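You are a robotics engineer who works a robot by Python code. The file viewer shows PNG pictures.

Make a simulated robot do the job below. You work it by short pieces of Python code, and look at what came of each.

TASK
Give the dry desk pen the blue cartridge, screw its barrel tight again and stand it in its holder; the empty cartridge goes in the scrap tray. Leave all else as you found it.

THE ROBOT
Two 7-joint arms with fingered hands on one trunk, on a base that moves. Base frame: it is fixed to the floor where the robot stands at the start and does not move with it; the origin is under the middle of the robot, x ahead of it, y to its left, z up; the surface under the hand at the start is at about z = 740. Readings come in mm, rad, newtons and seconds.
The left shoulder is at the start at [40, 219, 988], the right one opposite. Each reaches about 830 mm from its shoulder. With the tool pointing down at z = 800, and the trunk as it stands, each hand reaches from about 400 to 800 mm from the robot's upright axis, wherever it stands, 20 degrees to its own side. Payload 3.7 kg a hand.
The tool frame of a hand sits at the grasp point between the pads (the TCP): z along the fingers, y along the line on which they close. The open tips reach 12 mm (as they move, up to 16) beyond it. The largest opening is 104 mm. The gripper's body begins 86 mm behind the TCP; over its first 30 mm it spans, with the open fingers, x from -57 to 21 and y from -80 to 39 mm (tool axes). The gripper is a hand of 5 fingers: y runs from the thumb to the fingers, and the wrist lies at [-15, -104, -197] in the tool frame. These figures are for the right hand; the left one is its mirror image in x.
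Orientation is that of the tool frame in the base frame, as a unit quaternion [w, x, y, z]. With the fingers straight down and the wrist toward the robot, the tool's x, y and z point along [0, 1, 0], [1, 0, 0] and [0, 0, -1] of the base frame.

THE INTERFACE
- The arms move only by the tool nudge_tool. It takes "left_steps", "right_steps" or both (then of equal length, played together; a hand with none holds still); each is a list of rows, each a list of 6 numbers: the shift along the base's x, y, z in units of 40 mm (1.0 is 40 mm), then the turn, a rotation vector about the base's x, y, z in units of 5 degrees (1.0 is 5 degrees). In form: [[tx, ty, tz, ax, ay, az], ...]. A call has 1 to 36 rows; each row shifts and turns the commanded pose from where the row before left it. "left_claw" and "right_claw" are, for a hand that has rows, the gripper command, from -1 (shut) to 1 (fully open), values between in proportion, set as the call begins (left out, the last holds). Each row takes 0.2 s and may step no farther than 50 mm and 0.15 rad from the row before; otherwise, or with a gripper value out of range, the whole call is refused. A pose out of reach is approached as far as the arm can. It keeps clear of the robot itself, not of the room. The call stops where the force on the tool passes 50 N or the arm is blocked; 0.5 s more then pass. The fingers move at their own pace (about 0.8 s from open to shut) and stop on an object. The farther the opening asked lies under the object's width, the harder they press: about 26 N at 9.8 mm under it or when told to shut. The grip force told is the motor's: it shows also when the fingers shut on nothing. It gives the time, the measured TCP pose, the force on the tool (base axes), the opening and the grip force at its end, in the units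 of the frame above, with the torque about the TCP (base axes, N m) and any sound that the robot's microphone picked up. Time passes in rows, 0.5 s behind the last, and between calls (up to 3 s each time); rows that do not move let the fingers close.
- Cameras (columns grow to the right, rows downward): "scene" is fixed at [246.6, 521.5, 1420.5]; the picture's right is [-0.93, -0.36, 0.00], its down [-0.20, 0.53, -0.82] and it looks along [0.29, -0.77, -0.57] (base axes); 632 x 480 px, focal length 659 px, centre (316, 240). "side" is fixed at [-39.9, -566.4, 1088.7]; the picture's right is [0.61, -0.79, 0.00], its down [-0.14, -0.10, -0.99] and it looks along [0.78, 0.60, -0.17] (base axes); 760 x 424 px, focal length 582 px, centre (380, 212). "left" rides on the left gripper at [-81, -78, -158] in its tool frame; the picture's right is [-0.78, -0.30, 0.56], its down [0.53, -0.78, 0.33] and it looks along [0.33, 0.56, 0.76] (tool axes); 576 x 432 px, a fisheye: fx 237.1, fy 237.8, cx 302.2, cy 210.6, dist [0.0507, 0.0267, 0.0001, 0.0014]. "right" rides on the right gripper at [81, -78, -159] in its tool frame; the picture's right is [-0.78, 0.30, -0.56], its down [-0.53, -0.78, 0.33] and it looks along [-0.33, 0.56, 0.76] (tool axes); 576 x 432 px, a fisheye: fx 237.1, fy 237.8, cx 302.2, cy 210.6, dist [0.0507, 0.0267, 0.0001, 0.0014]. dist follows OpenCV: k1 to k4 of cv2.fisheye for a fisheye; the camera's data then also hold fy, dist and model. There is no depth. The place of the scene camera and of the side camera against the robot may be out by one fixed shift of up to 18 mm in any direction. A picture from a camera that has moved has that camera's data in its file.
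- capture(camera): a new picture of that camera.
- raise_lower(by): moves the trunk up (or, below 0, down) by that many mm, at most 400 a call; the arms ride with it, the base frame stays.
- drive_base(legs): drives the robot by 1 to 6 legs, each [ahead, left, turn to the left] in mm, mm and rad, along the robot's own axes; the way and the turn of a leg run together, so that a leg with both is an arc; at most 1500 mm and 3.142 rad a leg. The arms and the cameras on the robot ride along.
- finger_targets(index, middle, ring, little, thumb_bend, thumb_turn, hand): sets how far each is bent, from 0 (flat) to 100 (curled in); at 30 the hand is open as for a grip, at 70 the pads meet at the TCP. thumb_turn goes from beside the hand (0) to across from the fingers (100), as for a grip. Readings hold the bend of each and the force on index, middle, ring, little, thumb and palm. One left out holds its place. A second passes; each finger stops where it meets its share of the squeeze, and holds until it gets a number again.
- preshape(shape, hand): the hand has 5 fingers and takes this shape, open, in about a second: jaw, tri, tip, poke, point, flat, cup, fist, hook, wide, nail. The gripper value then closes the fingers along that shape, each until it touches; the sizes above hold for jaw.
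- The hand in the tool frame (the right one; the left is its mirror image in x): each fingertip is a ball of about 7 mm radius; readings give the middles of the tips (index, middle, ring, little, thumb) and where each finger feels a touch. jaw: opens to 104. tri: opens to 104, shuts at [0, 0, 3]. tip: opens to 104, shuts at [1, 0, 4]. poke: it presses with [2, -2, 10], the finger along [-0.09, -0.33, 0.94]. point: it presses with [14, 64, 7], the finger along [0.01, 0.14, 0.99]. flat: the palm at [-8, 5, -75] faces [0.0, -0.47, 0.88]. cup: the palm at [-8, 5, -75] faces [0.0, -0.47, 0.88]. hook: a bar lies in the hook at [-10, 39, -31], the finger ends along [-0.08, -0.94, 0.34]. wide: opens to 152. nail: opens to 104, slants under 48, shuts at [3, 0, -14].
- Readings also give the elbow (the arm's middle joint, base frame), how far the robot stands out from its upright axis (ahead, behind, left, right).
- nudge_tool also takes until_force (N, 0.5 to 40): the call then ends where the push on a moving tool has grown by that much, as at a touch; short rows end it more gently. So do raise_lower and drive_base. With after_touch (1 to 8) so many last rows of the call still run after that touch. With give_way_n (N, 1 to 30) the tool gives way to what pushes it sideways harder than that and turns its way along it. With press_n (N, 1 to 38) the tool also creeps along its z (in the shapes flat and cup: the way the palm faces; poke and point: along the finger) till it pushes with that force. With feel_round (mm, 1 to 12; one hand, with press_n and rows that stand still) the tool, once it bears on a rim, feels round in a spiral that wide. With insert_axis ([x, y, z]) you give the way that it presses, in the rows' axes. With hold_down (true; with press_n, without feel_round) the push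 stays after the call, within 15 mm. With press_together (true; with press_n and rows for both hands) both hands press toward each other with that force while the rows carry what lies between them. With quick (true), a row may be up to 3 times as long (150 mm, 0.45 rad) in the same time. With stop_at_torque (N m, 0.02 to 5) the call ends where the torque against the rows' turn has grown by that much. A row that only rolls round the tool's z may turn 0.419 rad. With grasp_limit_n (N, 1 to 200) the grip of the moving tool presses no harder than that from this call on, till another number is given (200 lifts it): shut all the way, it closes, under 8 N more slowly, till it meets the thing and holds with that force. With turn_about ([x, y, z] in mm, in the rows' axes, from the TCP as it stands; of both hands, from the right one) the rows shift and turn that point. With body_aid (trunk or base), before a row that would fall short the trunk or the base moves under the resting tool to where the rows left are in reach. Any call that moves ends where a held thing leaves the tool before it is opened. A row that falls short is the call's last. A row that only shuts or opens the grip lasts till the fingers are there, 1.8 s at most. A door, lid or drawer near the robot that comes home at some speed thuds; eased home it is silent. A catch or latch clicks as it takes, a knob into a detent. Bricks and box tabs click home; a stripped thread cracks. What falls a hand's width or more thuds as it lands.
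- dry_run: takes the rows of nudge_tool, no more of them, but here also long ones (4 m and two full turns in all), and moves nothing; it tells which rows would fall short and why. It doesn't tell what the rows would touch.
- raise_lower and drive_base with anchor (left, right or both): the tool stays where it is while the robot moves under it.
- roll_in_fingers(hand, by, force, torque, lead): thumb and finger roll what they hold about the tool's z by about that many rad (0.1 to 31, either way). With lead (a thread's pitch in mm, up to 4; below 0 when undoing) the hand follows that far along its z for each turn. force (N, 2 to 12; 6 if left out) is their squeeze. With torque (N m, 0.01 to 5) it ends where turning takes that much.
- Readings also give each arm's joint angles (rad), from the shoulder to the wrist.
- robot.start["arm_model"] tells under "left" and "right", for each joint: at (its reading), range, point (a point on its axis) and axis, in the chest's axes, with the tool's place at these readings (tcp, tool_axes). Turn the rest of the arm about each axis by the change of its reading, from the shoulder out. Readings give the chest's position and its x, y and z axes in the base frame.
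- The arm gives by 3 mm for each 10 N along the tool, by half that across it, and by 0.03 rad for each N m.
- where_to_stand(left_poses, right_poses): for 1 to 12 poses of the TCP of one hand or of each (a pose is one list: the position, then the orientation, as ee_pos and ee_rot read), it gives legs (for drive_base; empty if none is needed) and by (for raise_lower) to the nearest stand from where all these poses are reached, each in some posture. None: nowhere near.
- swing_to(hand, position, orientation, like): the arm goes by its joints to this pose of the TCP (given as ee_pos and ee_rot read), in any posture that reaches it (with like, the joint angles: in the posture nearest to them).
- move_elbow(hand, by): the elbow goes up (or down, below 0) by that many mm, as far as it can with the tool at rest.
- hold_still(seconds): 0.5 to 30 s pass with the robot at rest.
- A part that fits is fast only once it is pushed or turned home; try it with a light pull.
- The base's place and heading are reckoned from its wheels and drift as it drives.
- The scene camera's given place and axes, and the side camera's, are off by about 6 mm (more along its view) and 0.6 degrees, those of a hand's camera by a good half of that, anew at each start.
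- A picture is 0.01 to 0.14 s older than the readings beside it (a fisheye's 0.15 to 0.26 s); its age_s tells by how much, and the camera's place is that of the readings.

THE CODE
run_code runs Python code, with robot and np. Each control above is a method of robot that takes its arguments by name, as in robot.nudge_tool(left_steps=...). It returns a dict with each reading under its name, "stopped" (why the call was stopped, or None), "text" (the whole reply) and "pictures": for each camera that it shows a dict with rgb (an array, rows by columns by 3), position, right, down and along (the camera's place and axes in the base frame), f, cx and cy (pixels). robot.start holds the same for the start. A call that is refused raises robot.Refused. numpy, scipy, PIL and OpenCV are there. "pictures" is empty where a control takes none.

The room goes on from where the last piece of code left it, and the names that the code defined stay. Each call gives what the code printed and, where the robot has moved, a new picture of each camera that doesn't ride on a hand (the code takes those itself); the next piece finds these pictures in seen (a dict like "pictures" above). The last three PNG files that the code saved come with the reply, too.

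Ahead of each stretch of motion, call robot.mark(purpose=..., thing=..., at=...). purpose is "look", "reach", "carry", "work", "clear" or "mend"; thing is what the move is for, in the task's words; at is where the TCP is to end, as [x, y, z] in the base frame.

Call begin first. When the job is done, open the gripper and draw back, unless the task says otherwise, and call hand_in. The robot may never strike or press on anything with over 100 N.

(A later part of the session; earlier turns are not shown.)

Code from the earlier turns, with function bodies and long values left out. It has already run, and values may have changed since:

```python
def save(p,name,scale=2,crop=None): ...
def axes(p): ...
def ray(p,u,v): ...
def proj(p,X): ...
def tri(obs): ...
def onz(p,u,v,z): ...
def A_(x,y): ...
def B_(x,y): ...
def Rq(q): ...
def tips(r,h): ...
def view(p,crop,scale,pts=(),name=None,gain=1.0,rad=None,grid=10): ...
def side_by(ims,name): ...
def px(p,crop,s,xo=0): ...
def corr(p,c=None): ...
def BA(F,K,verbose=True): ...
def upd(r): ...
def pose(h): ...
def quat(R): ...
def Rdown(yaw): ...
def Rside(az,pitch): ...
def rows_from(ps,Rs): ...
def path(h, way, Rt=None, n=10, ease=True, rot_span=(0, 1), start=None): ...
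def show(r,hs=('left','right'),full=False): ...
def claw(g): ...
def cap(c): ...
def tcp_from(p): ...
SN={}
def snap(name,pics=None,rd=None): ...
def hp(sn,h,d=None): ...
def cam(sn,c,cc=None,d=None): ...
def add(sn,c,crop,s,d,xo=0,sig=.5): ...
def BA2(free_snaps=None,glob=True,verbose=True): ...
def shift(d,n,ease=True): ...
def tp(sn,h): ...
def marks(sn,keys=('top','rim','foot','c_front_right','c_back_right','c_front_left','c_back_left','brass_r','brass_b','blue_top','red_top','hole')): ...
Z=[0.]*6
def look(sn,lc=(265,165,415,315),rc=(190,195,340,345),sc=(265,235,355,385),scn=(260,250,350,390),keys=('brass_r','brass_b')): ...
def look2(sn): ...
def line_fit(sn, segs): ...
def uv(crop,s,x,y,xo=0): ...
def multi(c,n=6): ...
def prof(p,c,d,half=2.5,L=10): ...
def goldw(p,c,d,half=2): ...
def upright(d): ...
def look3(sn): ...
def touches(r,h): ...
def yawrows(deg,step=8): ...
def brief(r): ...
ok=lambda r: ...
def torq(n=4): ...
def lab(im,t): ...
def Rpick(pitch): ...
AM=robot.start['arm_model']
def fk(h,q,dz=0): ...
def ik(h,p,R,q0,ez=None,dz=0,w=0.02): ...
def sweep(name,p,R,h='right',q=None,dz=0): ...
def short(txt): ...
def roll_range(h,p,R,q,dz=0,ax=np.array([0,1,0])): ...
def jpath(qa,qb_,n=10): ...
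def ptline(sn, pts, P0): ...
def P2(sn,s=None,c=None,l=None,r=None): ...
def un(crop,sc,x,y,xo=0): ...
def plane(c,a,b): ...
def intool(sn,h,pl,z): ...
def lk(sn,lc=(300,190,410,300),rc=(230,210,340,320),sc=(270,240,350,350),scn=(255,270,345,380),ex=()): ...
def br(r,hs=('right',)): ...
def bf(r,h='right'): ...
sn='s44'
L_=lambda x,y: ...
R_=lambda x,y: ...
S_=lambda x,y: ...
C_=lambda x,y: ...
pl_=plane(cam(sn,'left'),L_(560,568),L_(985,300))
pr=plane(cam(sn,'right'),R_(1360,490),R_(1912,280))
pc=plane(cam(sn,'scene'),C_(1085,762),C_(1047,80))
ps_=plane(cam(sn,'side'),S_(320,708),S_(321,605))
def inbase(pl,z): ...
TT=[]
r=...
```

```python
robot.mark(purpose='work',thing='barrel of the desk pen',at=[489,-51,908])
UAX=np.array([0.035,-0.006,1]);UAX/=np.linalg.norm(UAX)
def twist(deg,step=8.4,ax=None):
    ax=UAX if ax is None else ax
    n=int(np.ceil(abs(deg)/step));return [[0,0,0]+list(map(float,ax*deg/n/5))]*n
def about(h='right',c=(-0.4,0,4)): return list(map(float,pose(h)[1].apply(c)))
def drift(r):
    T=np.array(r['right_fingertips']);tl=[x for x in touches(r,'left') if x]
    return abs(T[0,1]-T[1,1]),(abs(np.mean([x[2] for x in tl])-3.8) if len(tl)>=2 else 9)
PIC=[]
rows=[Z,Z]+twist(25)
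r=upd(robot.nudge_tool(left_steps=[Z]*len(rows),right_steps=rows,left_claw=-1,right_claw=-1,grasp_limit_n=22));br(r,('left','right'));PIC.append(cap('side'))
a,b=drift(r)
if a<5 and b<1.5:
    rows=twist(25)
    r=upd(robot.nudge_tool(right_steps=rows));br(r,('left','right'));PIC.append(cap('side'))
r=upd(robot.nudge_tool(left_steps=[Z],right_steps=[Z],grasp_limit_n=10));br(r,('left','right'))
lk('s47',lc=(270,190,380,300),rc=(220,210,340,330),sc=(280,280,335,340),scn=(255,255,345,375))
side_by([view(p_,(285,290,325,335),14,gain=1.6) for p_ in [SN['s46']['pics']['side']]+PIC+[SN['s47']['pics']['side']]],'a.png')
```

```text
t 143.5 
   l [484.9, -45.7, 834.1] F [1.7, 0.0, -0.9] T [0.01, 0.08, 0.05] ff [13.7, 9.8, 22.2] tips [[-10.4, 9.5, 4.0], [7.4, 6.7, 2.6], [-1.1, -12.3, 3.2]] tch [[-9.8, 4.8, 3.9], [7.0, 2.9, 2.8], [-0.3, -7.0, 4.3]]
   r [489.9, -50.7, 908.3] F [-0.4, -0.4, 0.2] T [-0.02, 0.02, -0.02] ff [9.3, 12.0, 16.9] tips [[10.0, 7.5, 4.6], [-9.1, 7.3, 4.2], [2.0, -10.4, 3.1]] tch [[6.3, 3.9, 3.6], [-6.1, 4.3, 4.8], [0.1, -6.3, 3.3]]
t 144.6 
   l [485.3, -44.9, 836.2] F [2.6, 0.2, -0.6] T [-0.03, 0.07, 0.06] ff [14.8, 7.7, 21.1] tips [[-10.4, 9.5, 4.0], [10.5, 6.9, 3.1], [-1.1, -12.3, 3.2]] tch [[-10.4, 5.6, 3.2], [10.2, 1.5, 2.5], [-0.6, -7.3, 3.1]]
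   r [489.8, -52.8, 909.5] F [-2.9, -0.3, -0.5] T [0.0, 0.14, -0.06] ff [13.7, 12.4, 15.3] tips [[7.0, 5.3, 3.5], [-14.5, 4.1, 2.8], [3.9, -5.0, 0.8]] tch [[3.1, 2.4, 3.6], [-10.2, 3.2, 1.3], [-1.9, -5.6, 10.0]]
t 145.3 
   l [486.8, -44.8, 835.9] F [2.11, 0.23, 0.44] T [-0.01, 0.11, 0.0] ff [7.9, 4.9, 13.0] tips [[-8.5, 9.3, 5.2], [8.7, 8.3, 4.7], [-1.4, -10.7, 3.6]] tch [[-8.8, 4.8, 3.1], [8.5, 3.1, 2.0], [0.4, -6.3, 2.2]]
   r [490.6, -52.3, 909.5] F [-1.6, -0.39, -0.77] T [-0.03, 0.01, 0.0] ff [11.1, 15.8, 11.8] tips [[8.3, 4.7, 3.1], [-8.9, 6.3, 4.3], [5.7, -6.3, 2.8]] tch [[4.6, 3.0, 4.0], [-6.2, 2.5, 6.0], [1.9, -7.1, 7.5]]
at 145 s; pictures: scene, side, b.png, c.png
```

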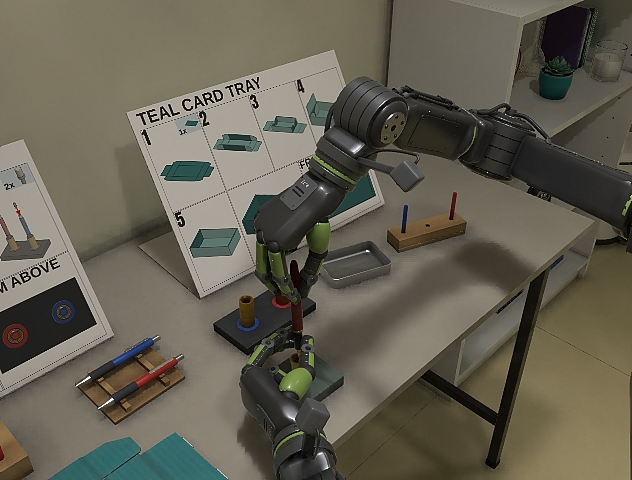

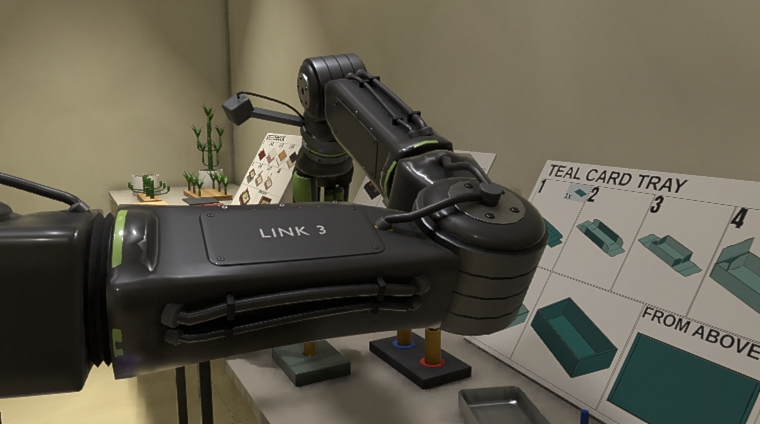

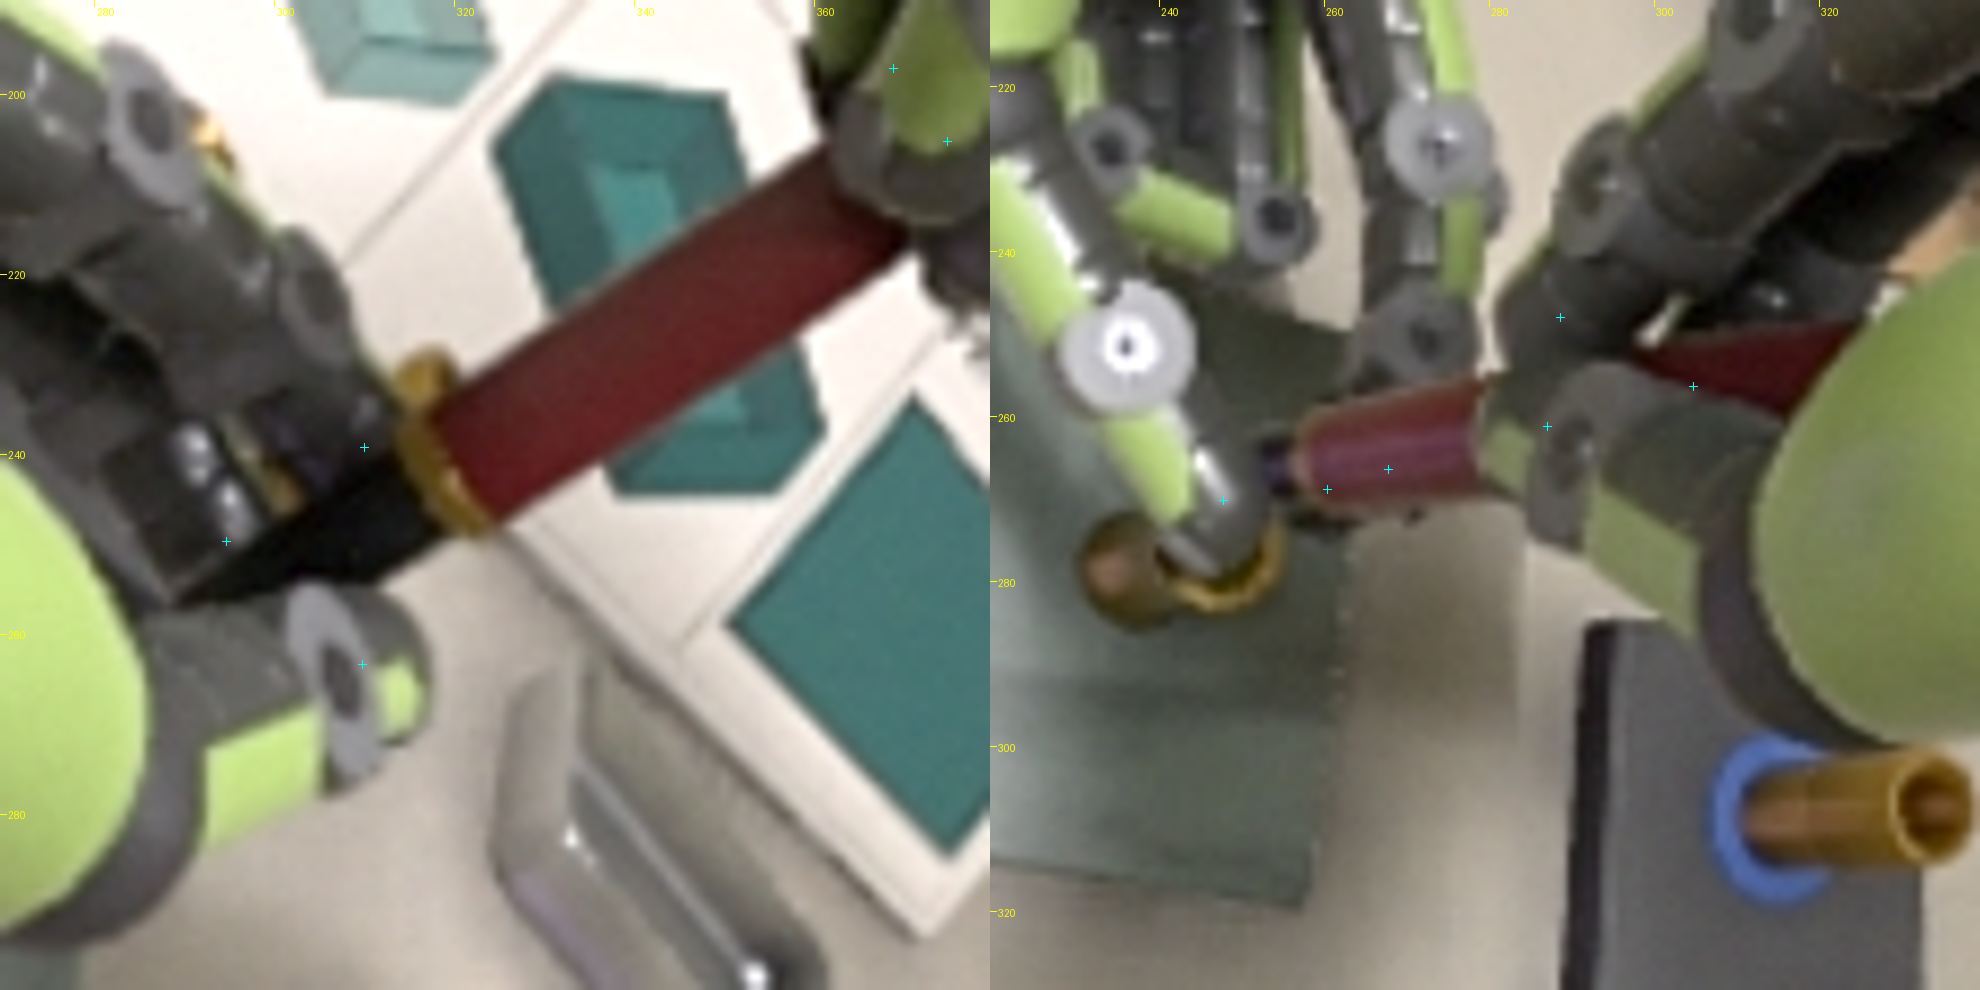

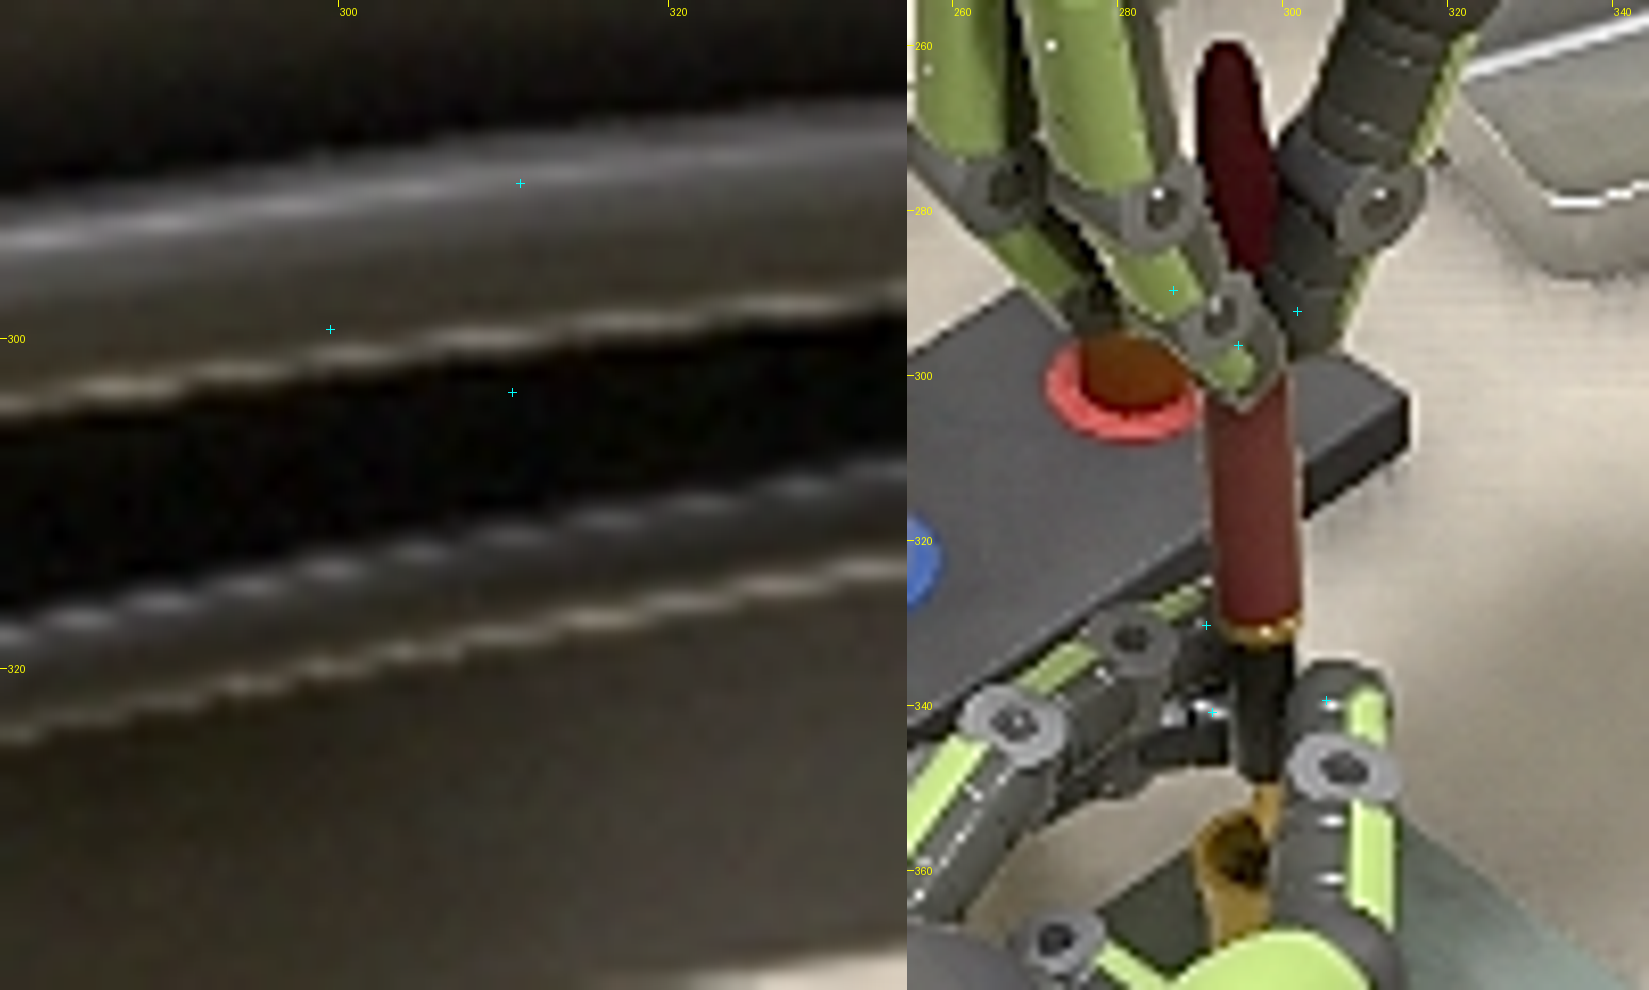

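```python
for i in range(2):
    r=upd(robot.hold_still(seconds=0.5));br(r,('left','right'))
print(r['right_bend'],r['right_finger_force'],r['left_finger_force'])
side_by([view(p_,(285,290,325,335),14,gain=1.6) for p_ in [SN['s46']['pics']['side']]+PIC[:1]],'a.png')
side_by([view(p_,(280,325,320,370),18,gain=1.6) for p_ in [SN['s46']['pics']['scene'],multi('scene',6)]],'b.png')
```

```text
t 145.8 
   l [486.9, -44.9, 835.6] F [0.52, -0.26, 0.49] T [0.02, 0.0, 0.02] ff [7.3, 3.6, 10.5] tips [[-8.3, 9.1, 3.5], [8.6, 7.8, 4.2], [0.1, -10.8, 3.4]] tch [[-8.9, 4.6, 2.9], [8.2, 3.4, 2.1], [-0.1, -5.5, 1.7]]
   r [490.2, -51.9, 909.2] F [-1.02, 0.27, -0.73] T [-0.03, 0.03, -0.04] ff [7.1, 11.6, 8.3] tips [[9.3, 5.8, 4.3], [-9.4, 7.6, 4.2], [4.9, -7.0, 2.3]] tch [[5.1, 2.9, 3.6], [-5.6, 3.7, 5.1], [3.2, -5.5, 4.1]]
t 146.3 
   l [487.0, -44.9, 835.6] F [1.13, -0.23, 0.49] T [0.02, 0.07, -0.05] ff [7.5, 3.3, 9.9] tips [[-8.3, 9.1, 3.5], [9.4, 8.4, 4.1], [0.1, -10.8, 3.4]] tch [[-9.3, 3.9, 3.2], [8.7, 3.3, 2.4], [0.1, -6.5, 1.9]]
   r [490.2, -51.9, 909.2] F [-0.8, 0.26, -0.61] T [0.02, 0.05, 0.0] ff [6.6, 10.8, 6.5] tips [[9.3, 5.8, 4.3], [-9.4, 7.6, 4.2], [5.9, -6.1, 2.7]] tch [[5.3, 3.1, 3.8], [-6.0, 3.7, 5.1], [3.8, -4.6, 3.1]]
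[70.0, 70.0, 100.0, 100.0, 69.0, 99.0] 7.1 10.2
at 146 s; pictures: scene, side, a.png, b.png
```

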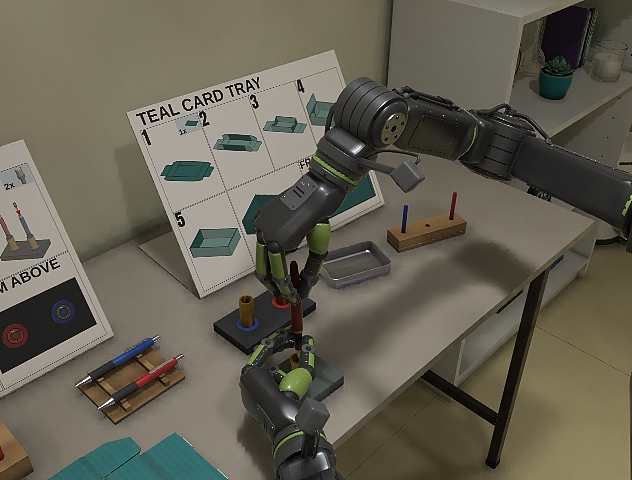

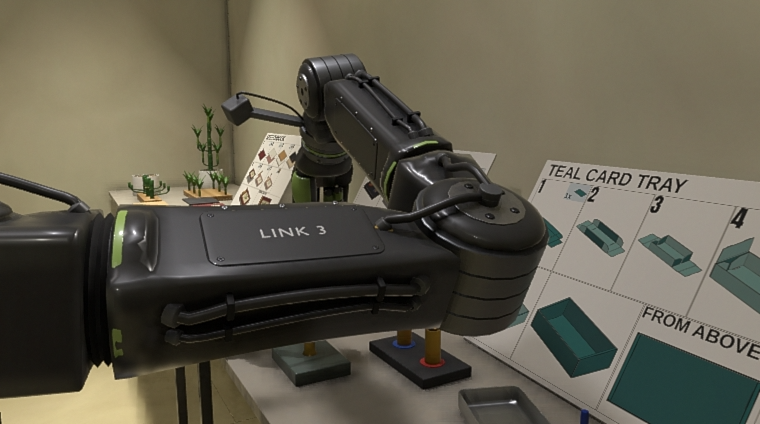

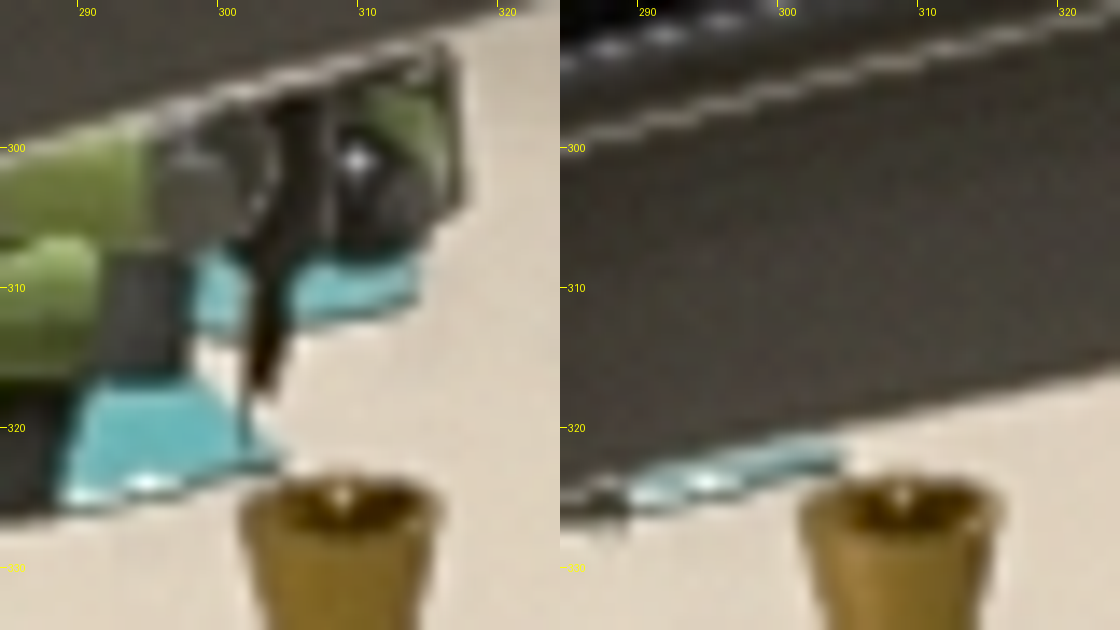

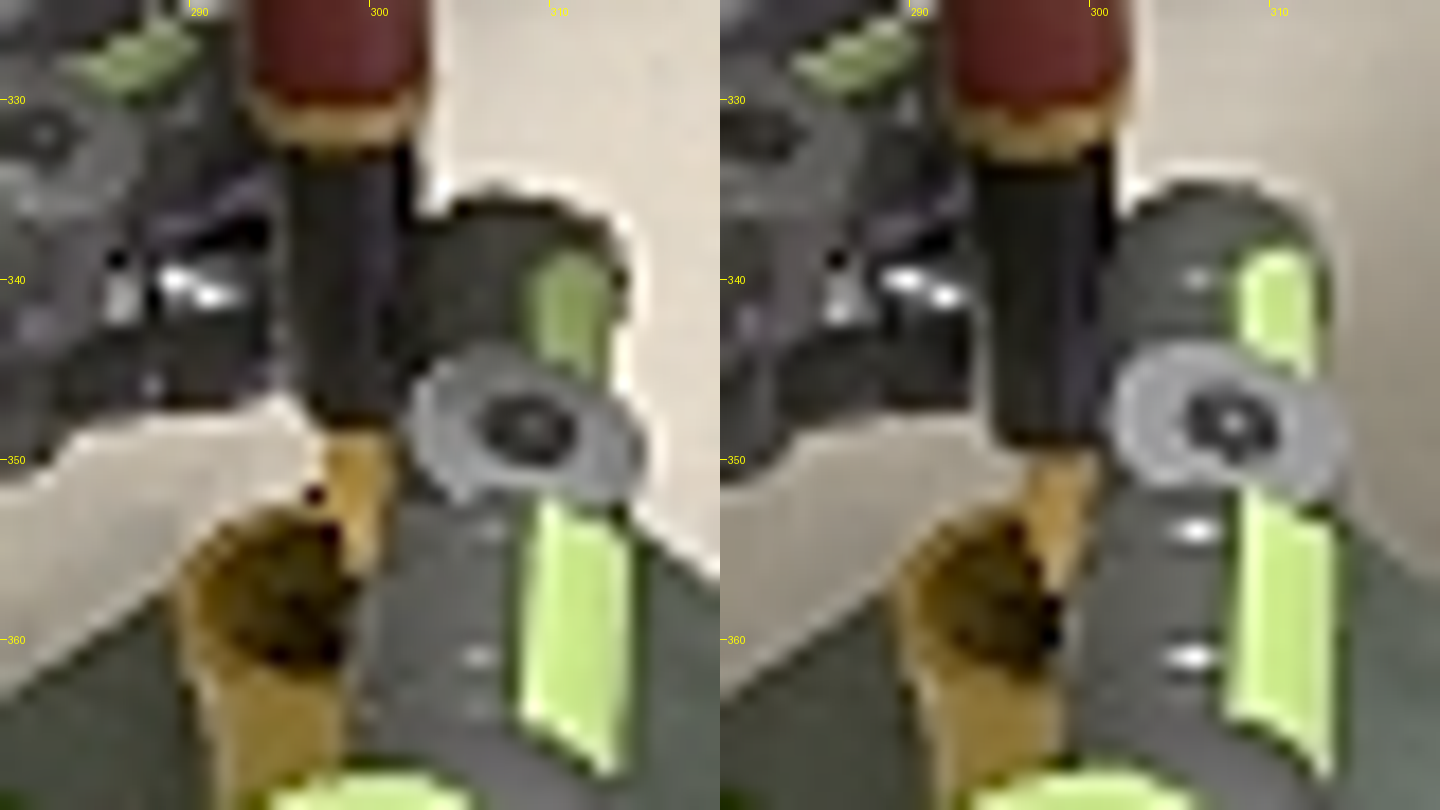

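```python
robot.mark(purpose='clear',thing='barrel of the desk pen',at=[490,-52,909])
r=upd(robot.nudge_tool(right_steps=[Z],right_claw=claw(28)));br(r,('left','right'))
lk('s48',lc=(280,170,400,290),rc=(220,210,340,330),sc=(280,280,335,340),scn=(255,255,345,375))
```

```text
t 147.8 
   l [486.7, -44.9, 835.5] F [0.72, -0.24, 0.21] T [-0.03, 0.01, -0.01] ff [0.0, 0.0, 0.1] tips [[-8.5, 3.7, 3.2], [8.9, 6.1, 3.4], [1.2, -2.6, 0.8]] tch []
   r [490.4, -52.1, 909.5] F [-0.7, 0.44, -0.43] T [-0.01, -0.07, 0.01] ff [0.0, 0.1, 0.1] tips [[9.7, 21.0, 4.3], [-9.2, 21.0, 4.1], [-0.7, -25.3, 2.9]] tch []
at 148 s; pictures: scene, side, b.png, c.png
```

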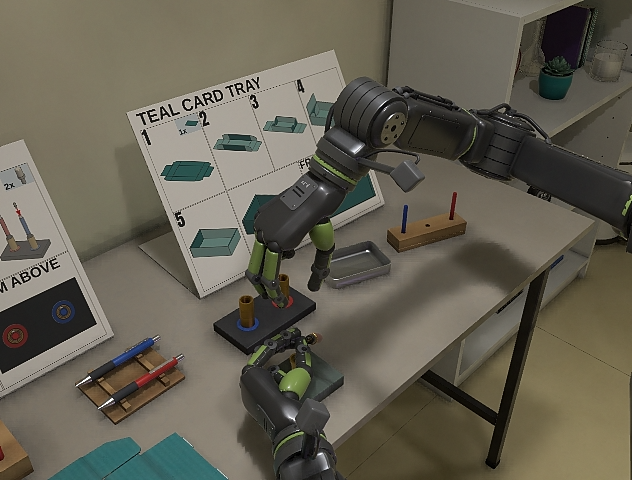

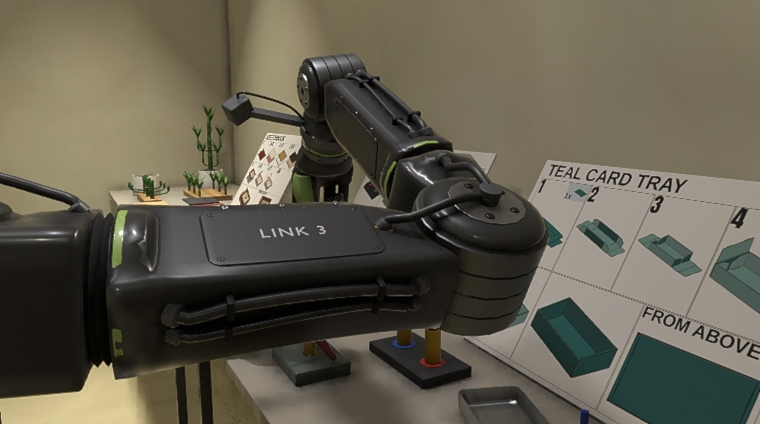

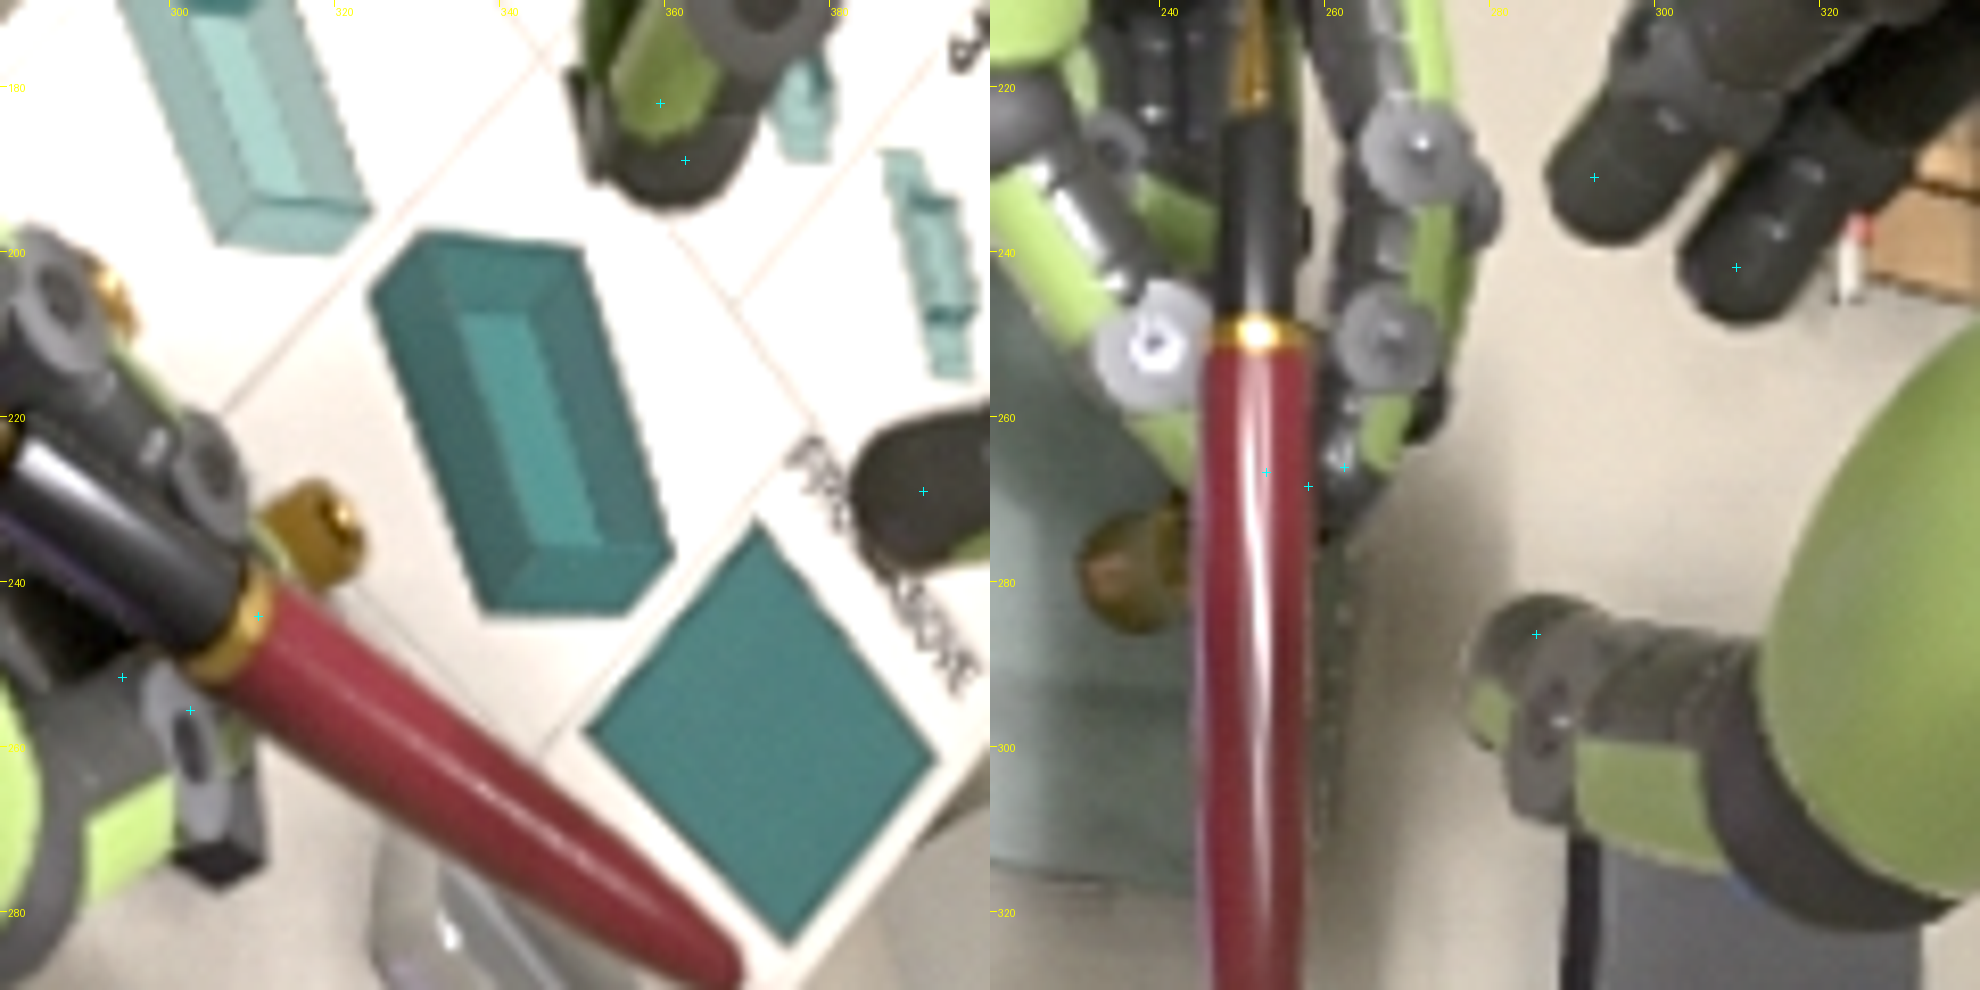

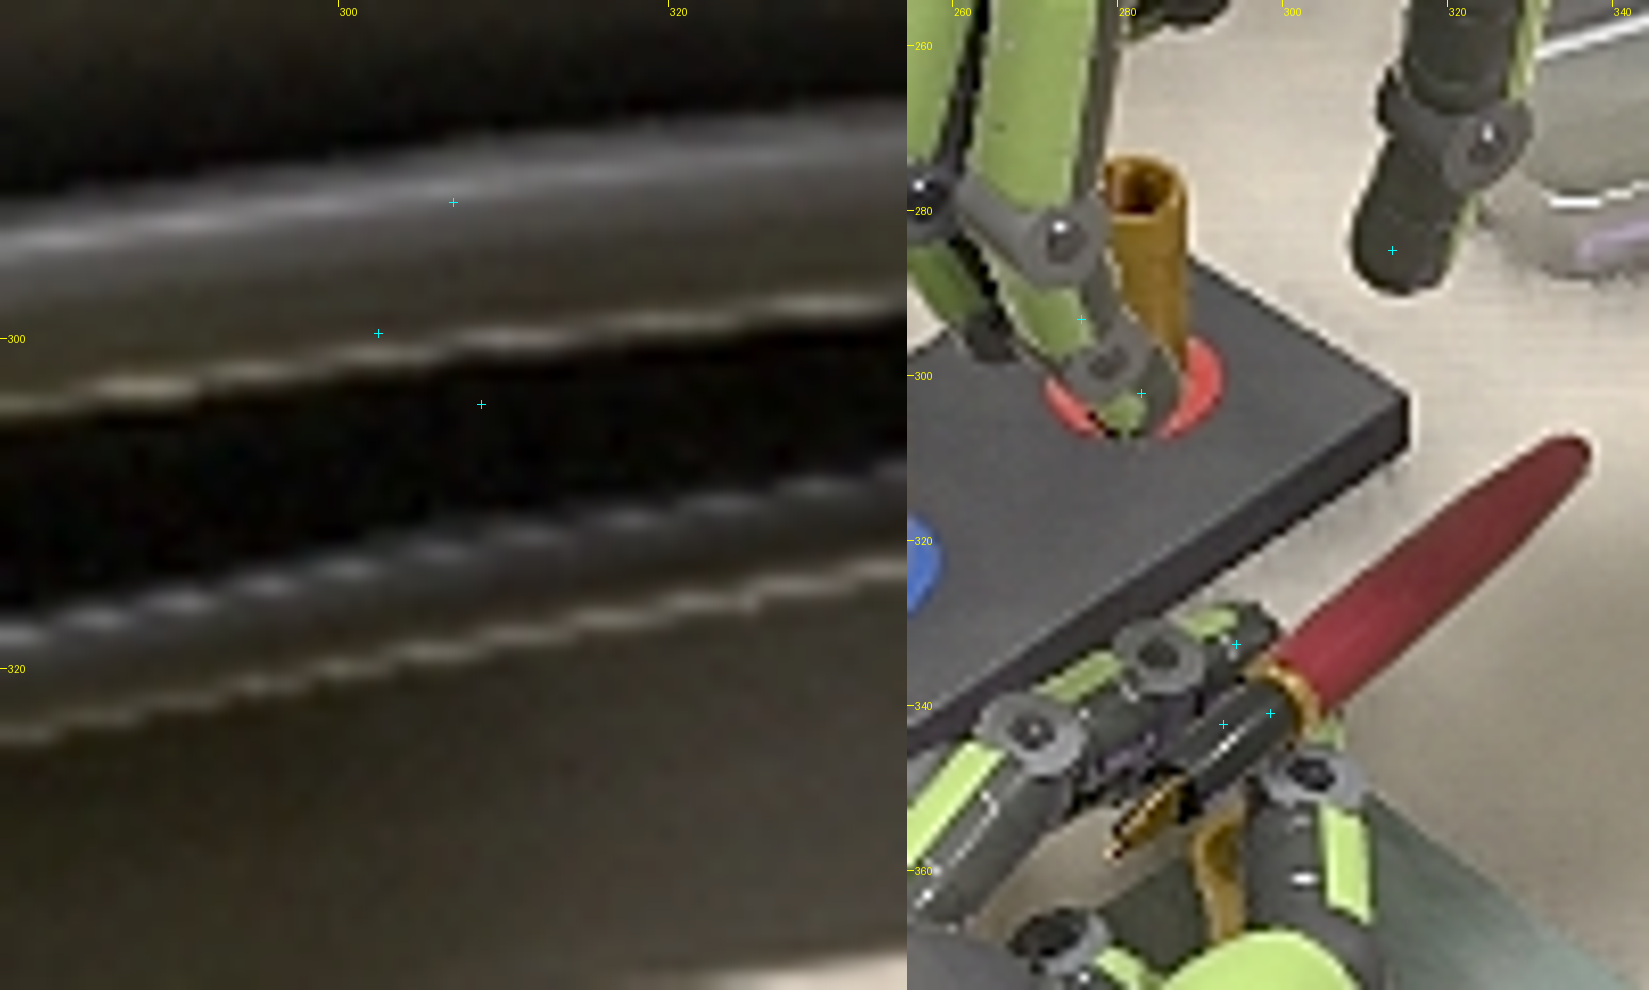

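```python
r=upd(robot.hold_still(seconds=1.5));br(r,('left','right'));print([l for l in r['text'].split('\n') if 'sound' in l or 'thud' in l])
snap('s49')
view(cam('s49','scene'),(180,220,480,460),4,[],name='a.png',gain=1.3,grid=20)
side_by([view(cam('s49','left'),(200,150,450,400),4,[],gain=1.4,grid=20),view(cam('s49','right'),(130,150,380,400),4,[],gain=1.4,grid=20)],'b.png')
view(cam('s49','side'),(230,310,520,424),5,[],name='c.png',gain=1.4,grid=20)
```

```text
t 150.5  |heard: thud, thud, thud
   l [486.8, -44.9, 835.6] F [-0.05, 0.14, 0.04] T [-0.02, 0.01, 0.01] ff [0.0, 0.1, 0.0] tips [[-8.9, 3.0, 3.0], [8.8, 3.8, 2.6], [1.2, -2.6, 0.8]] tch []
   r [490.3, -52.0, 909.4] F [0.17, -0.14, -0.04] T [-0.01, 0.03, -0.01] ff [0.0, 0.1, 0.0] tips [[9.7, 21.0, 4.3], [-9.2, 21.0, 4.1], [0.3, -23.5, 2.9]] tch []
['heard: thud, thud, thud']
at 150 s; pictures: scene, side, a.png, b.png, c.png
```

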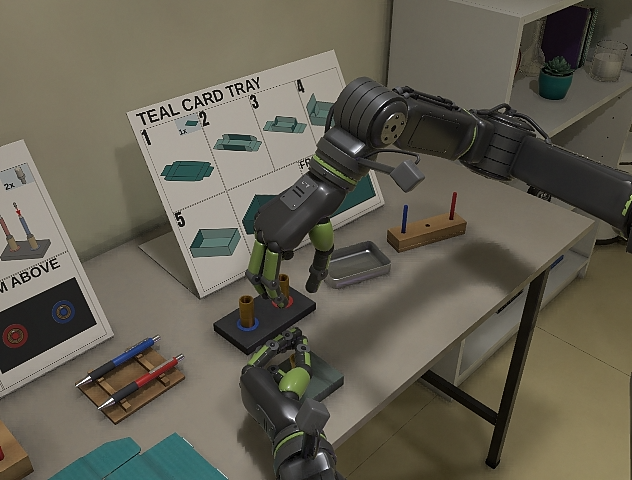

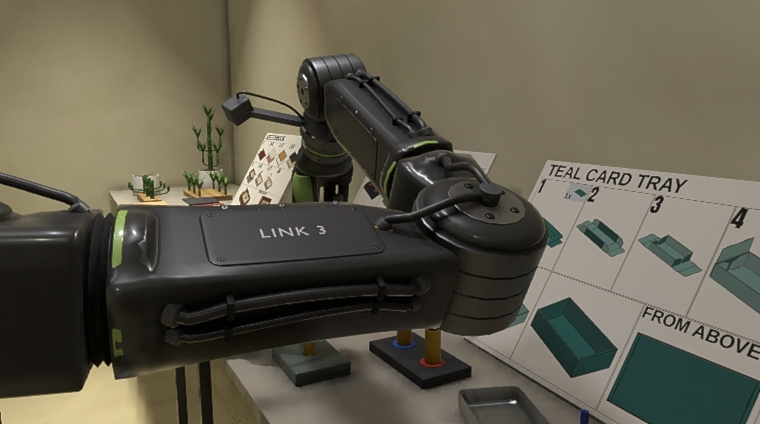

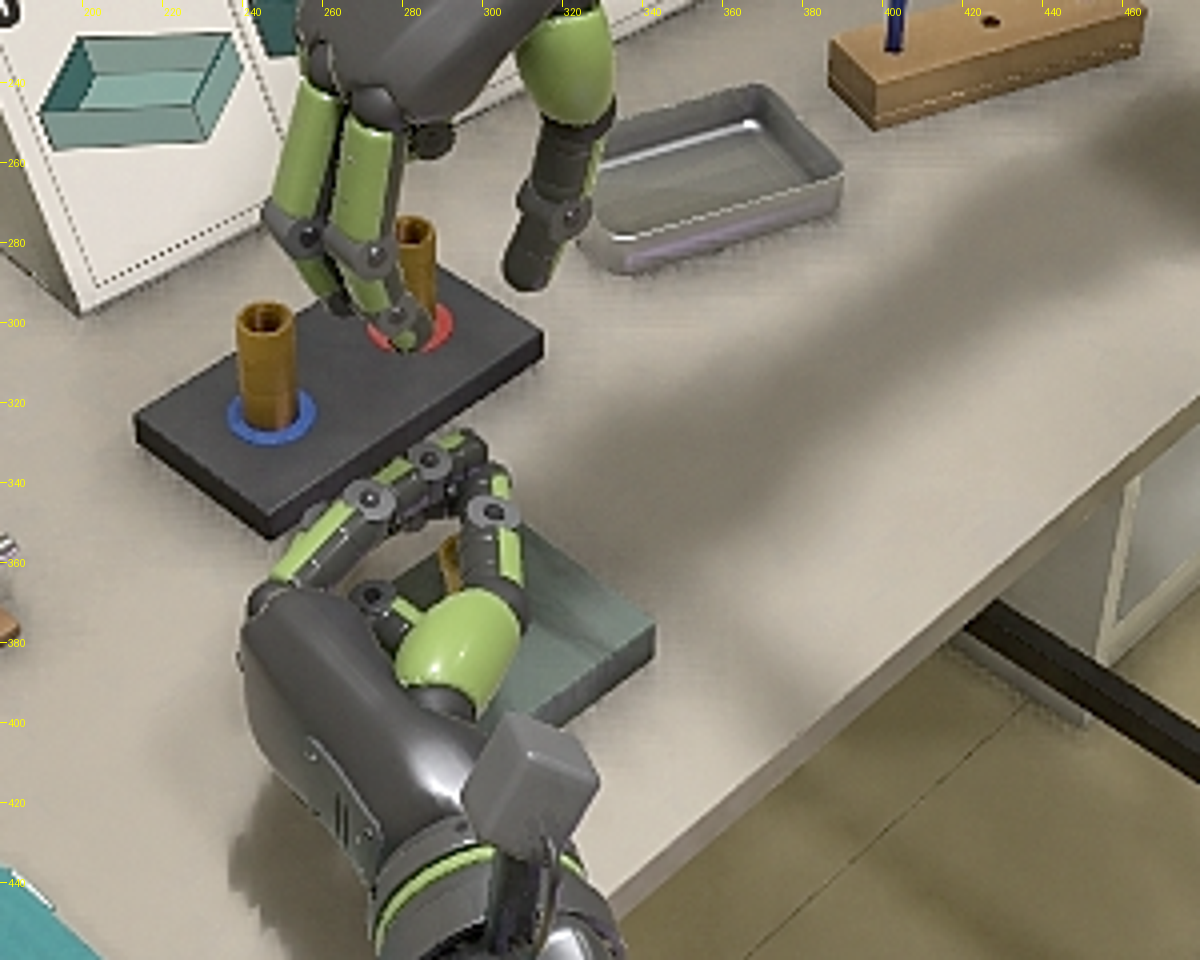

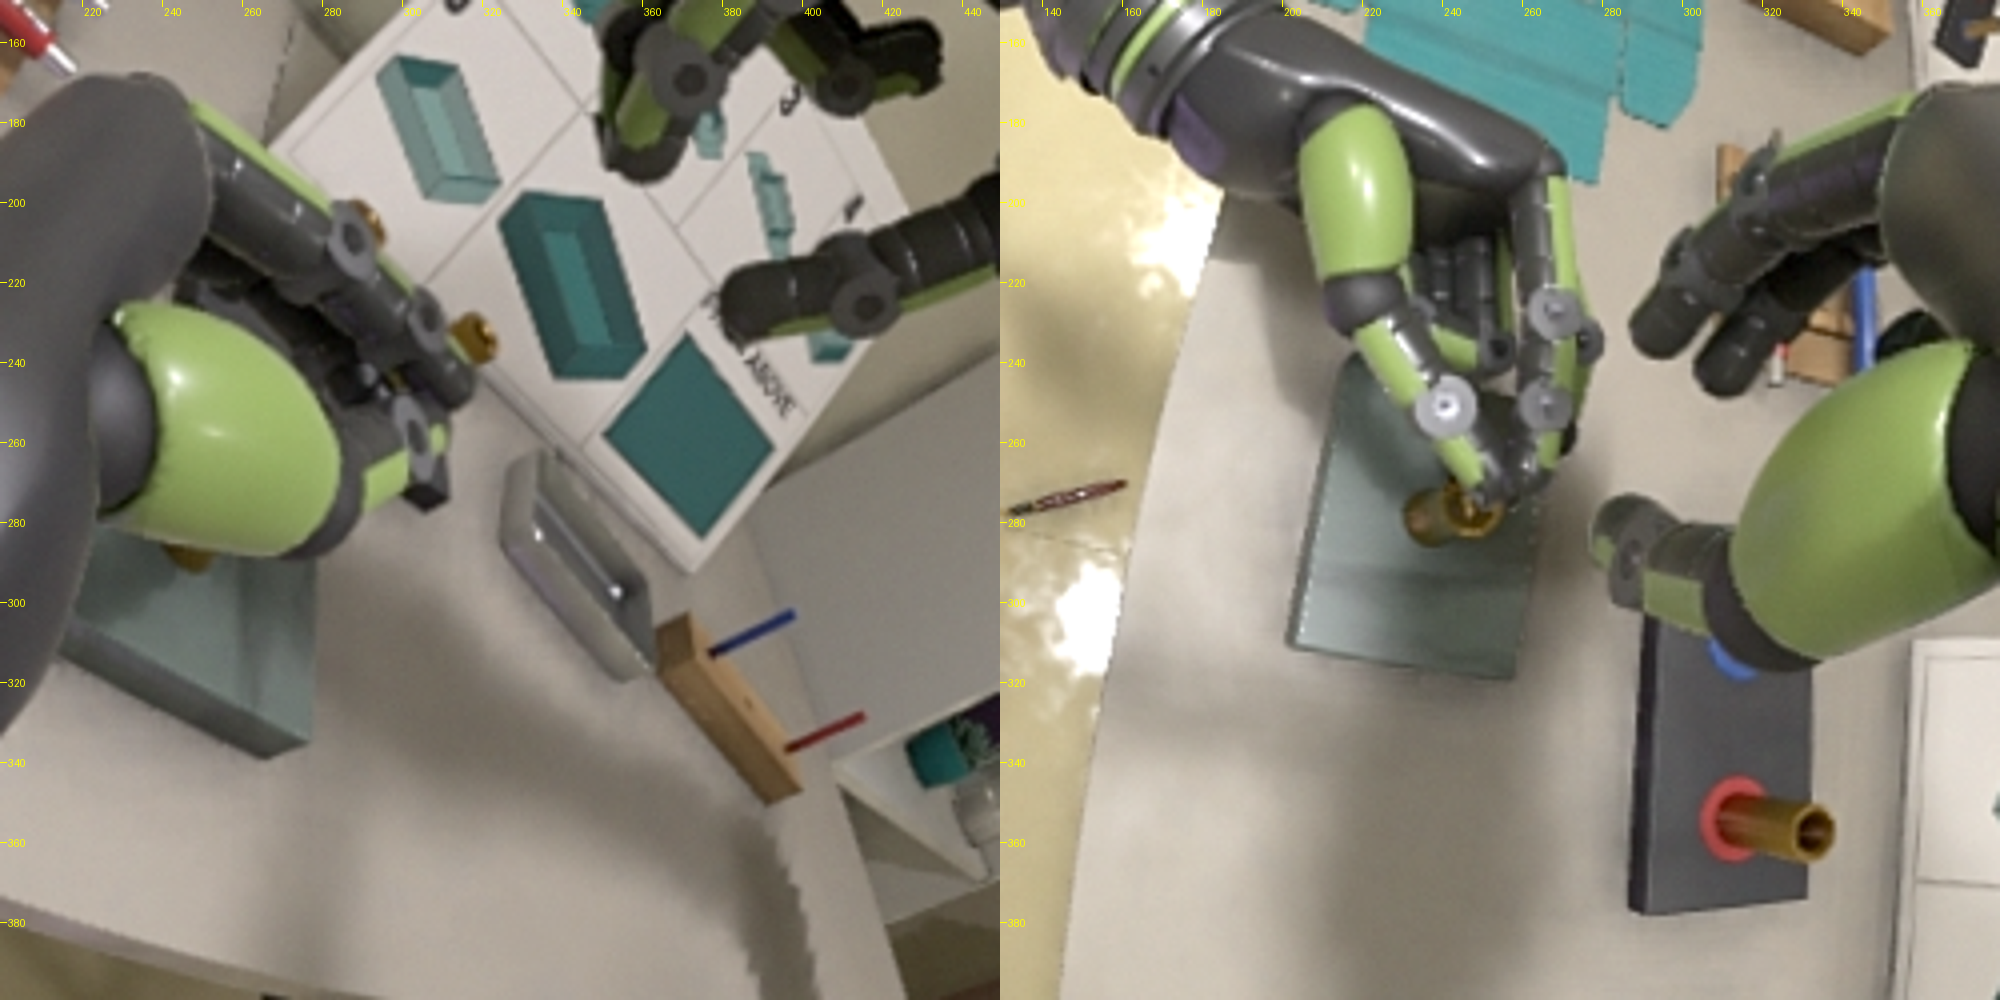

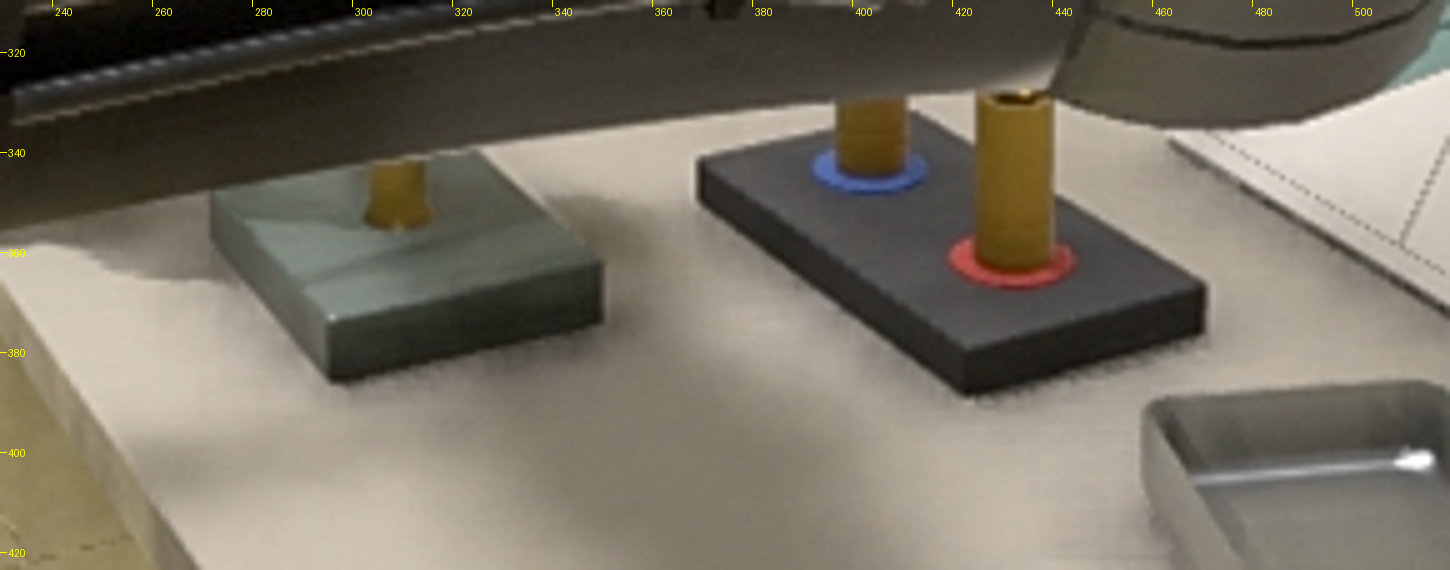

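```python
snap('s50')
side_by([view(cam('s50','left'),(0,0,576,432),1.7,[],gain=1.3,grid=50),view(cam('s50','right'),(0,0,576,432),1.7,[],gain=1.1,grid=50)],'a.png')
view(cam('s50','right'),(90,230,200,320),10,[],name='b.png',gain=1.0,grid=10)
for h in('right',):
    print(AM[h])
```

```text
{'at': [-0.34435, 2.27888, 0.55955, 1.71863, 1.91044, -1.00461, 0.56653], 'range': [[-1.15192, 2.96706], [-0.40143, 2.56563], [-2.56563, 2.56563], [0.03491, 2.51327], [-2.86234, 2.86234], [-2.00713, 2.00713], [-3.00197, 3.00197]], 'point': [[38.5, -150.0, 0.7], [38.5, -218.6, 0.8], [59.3, -290.8, 59.1], [126.5, -452.5, 197.1], [217.1, -424.0, 209.8], [394.6, -333.7, 210.4], [427.8, -333.7, 166.6]], 'axis': [[0.0, -1.0, 0.0006], [-0.9418, 0.0002, 0.3362], [0.2187, -0.7593, 0.613], [-0.2834, 0.5517, 0.7844], [0.8913, 0.4534, 0.0032], [0.4281, -0.8439, 0.3235], [0.6042, 0.001, -0.7968]], 'slides': [False, False, False, False, False, False, False], 'tcp': [499.6, -318.5, 13.5], 'tool_axes': [[-0.0004, 1.0, 0.001], [1.0, 0.0004, 0.003], [0.003, 0.001, -1.0]]}
at 150 s; pictures: a.png, b.png
```

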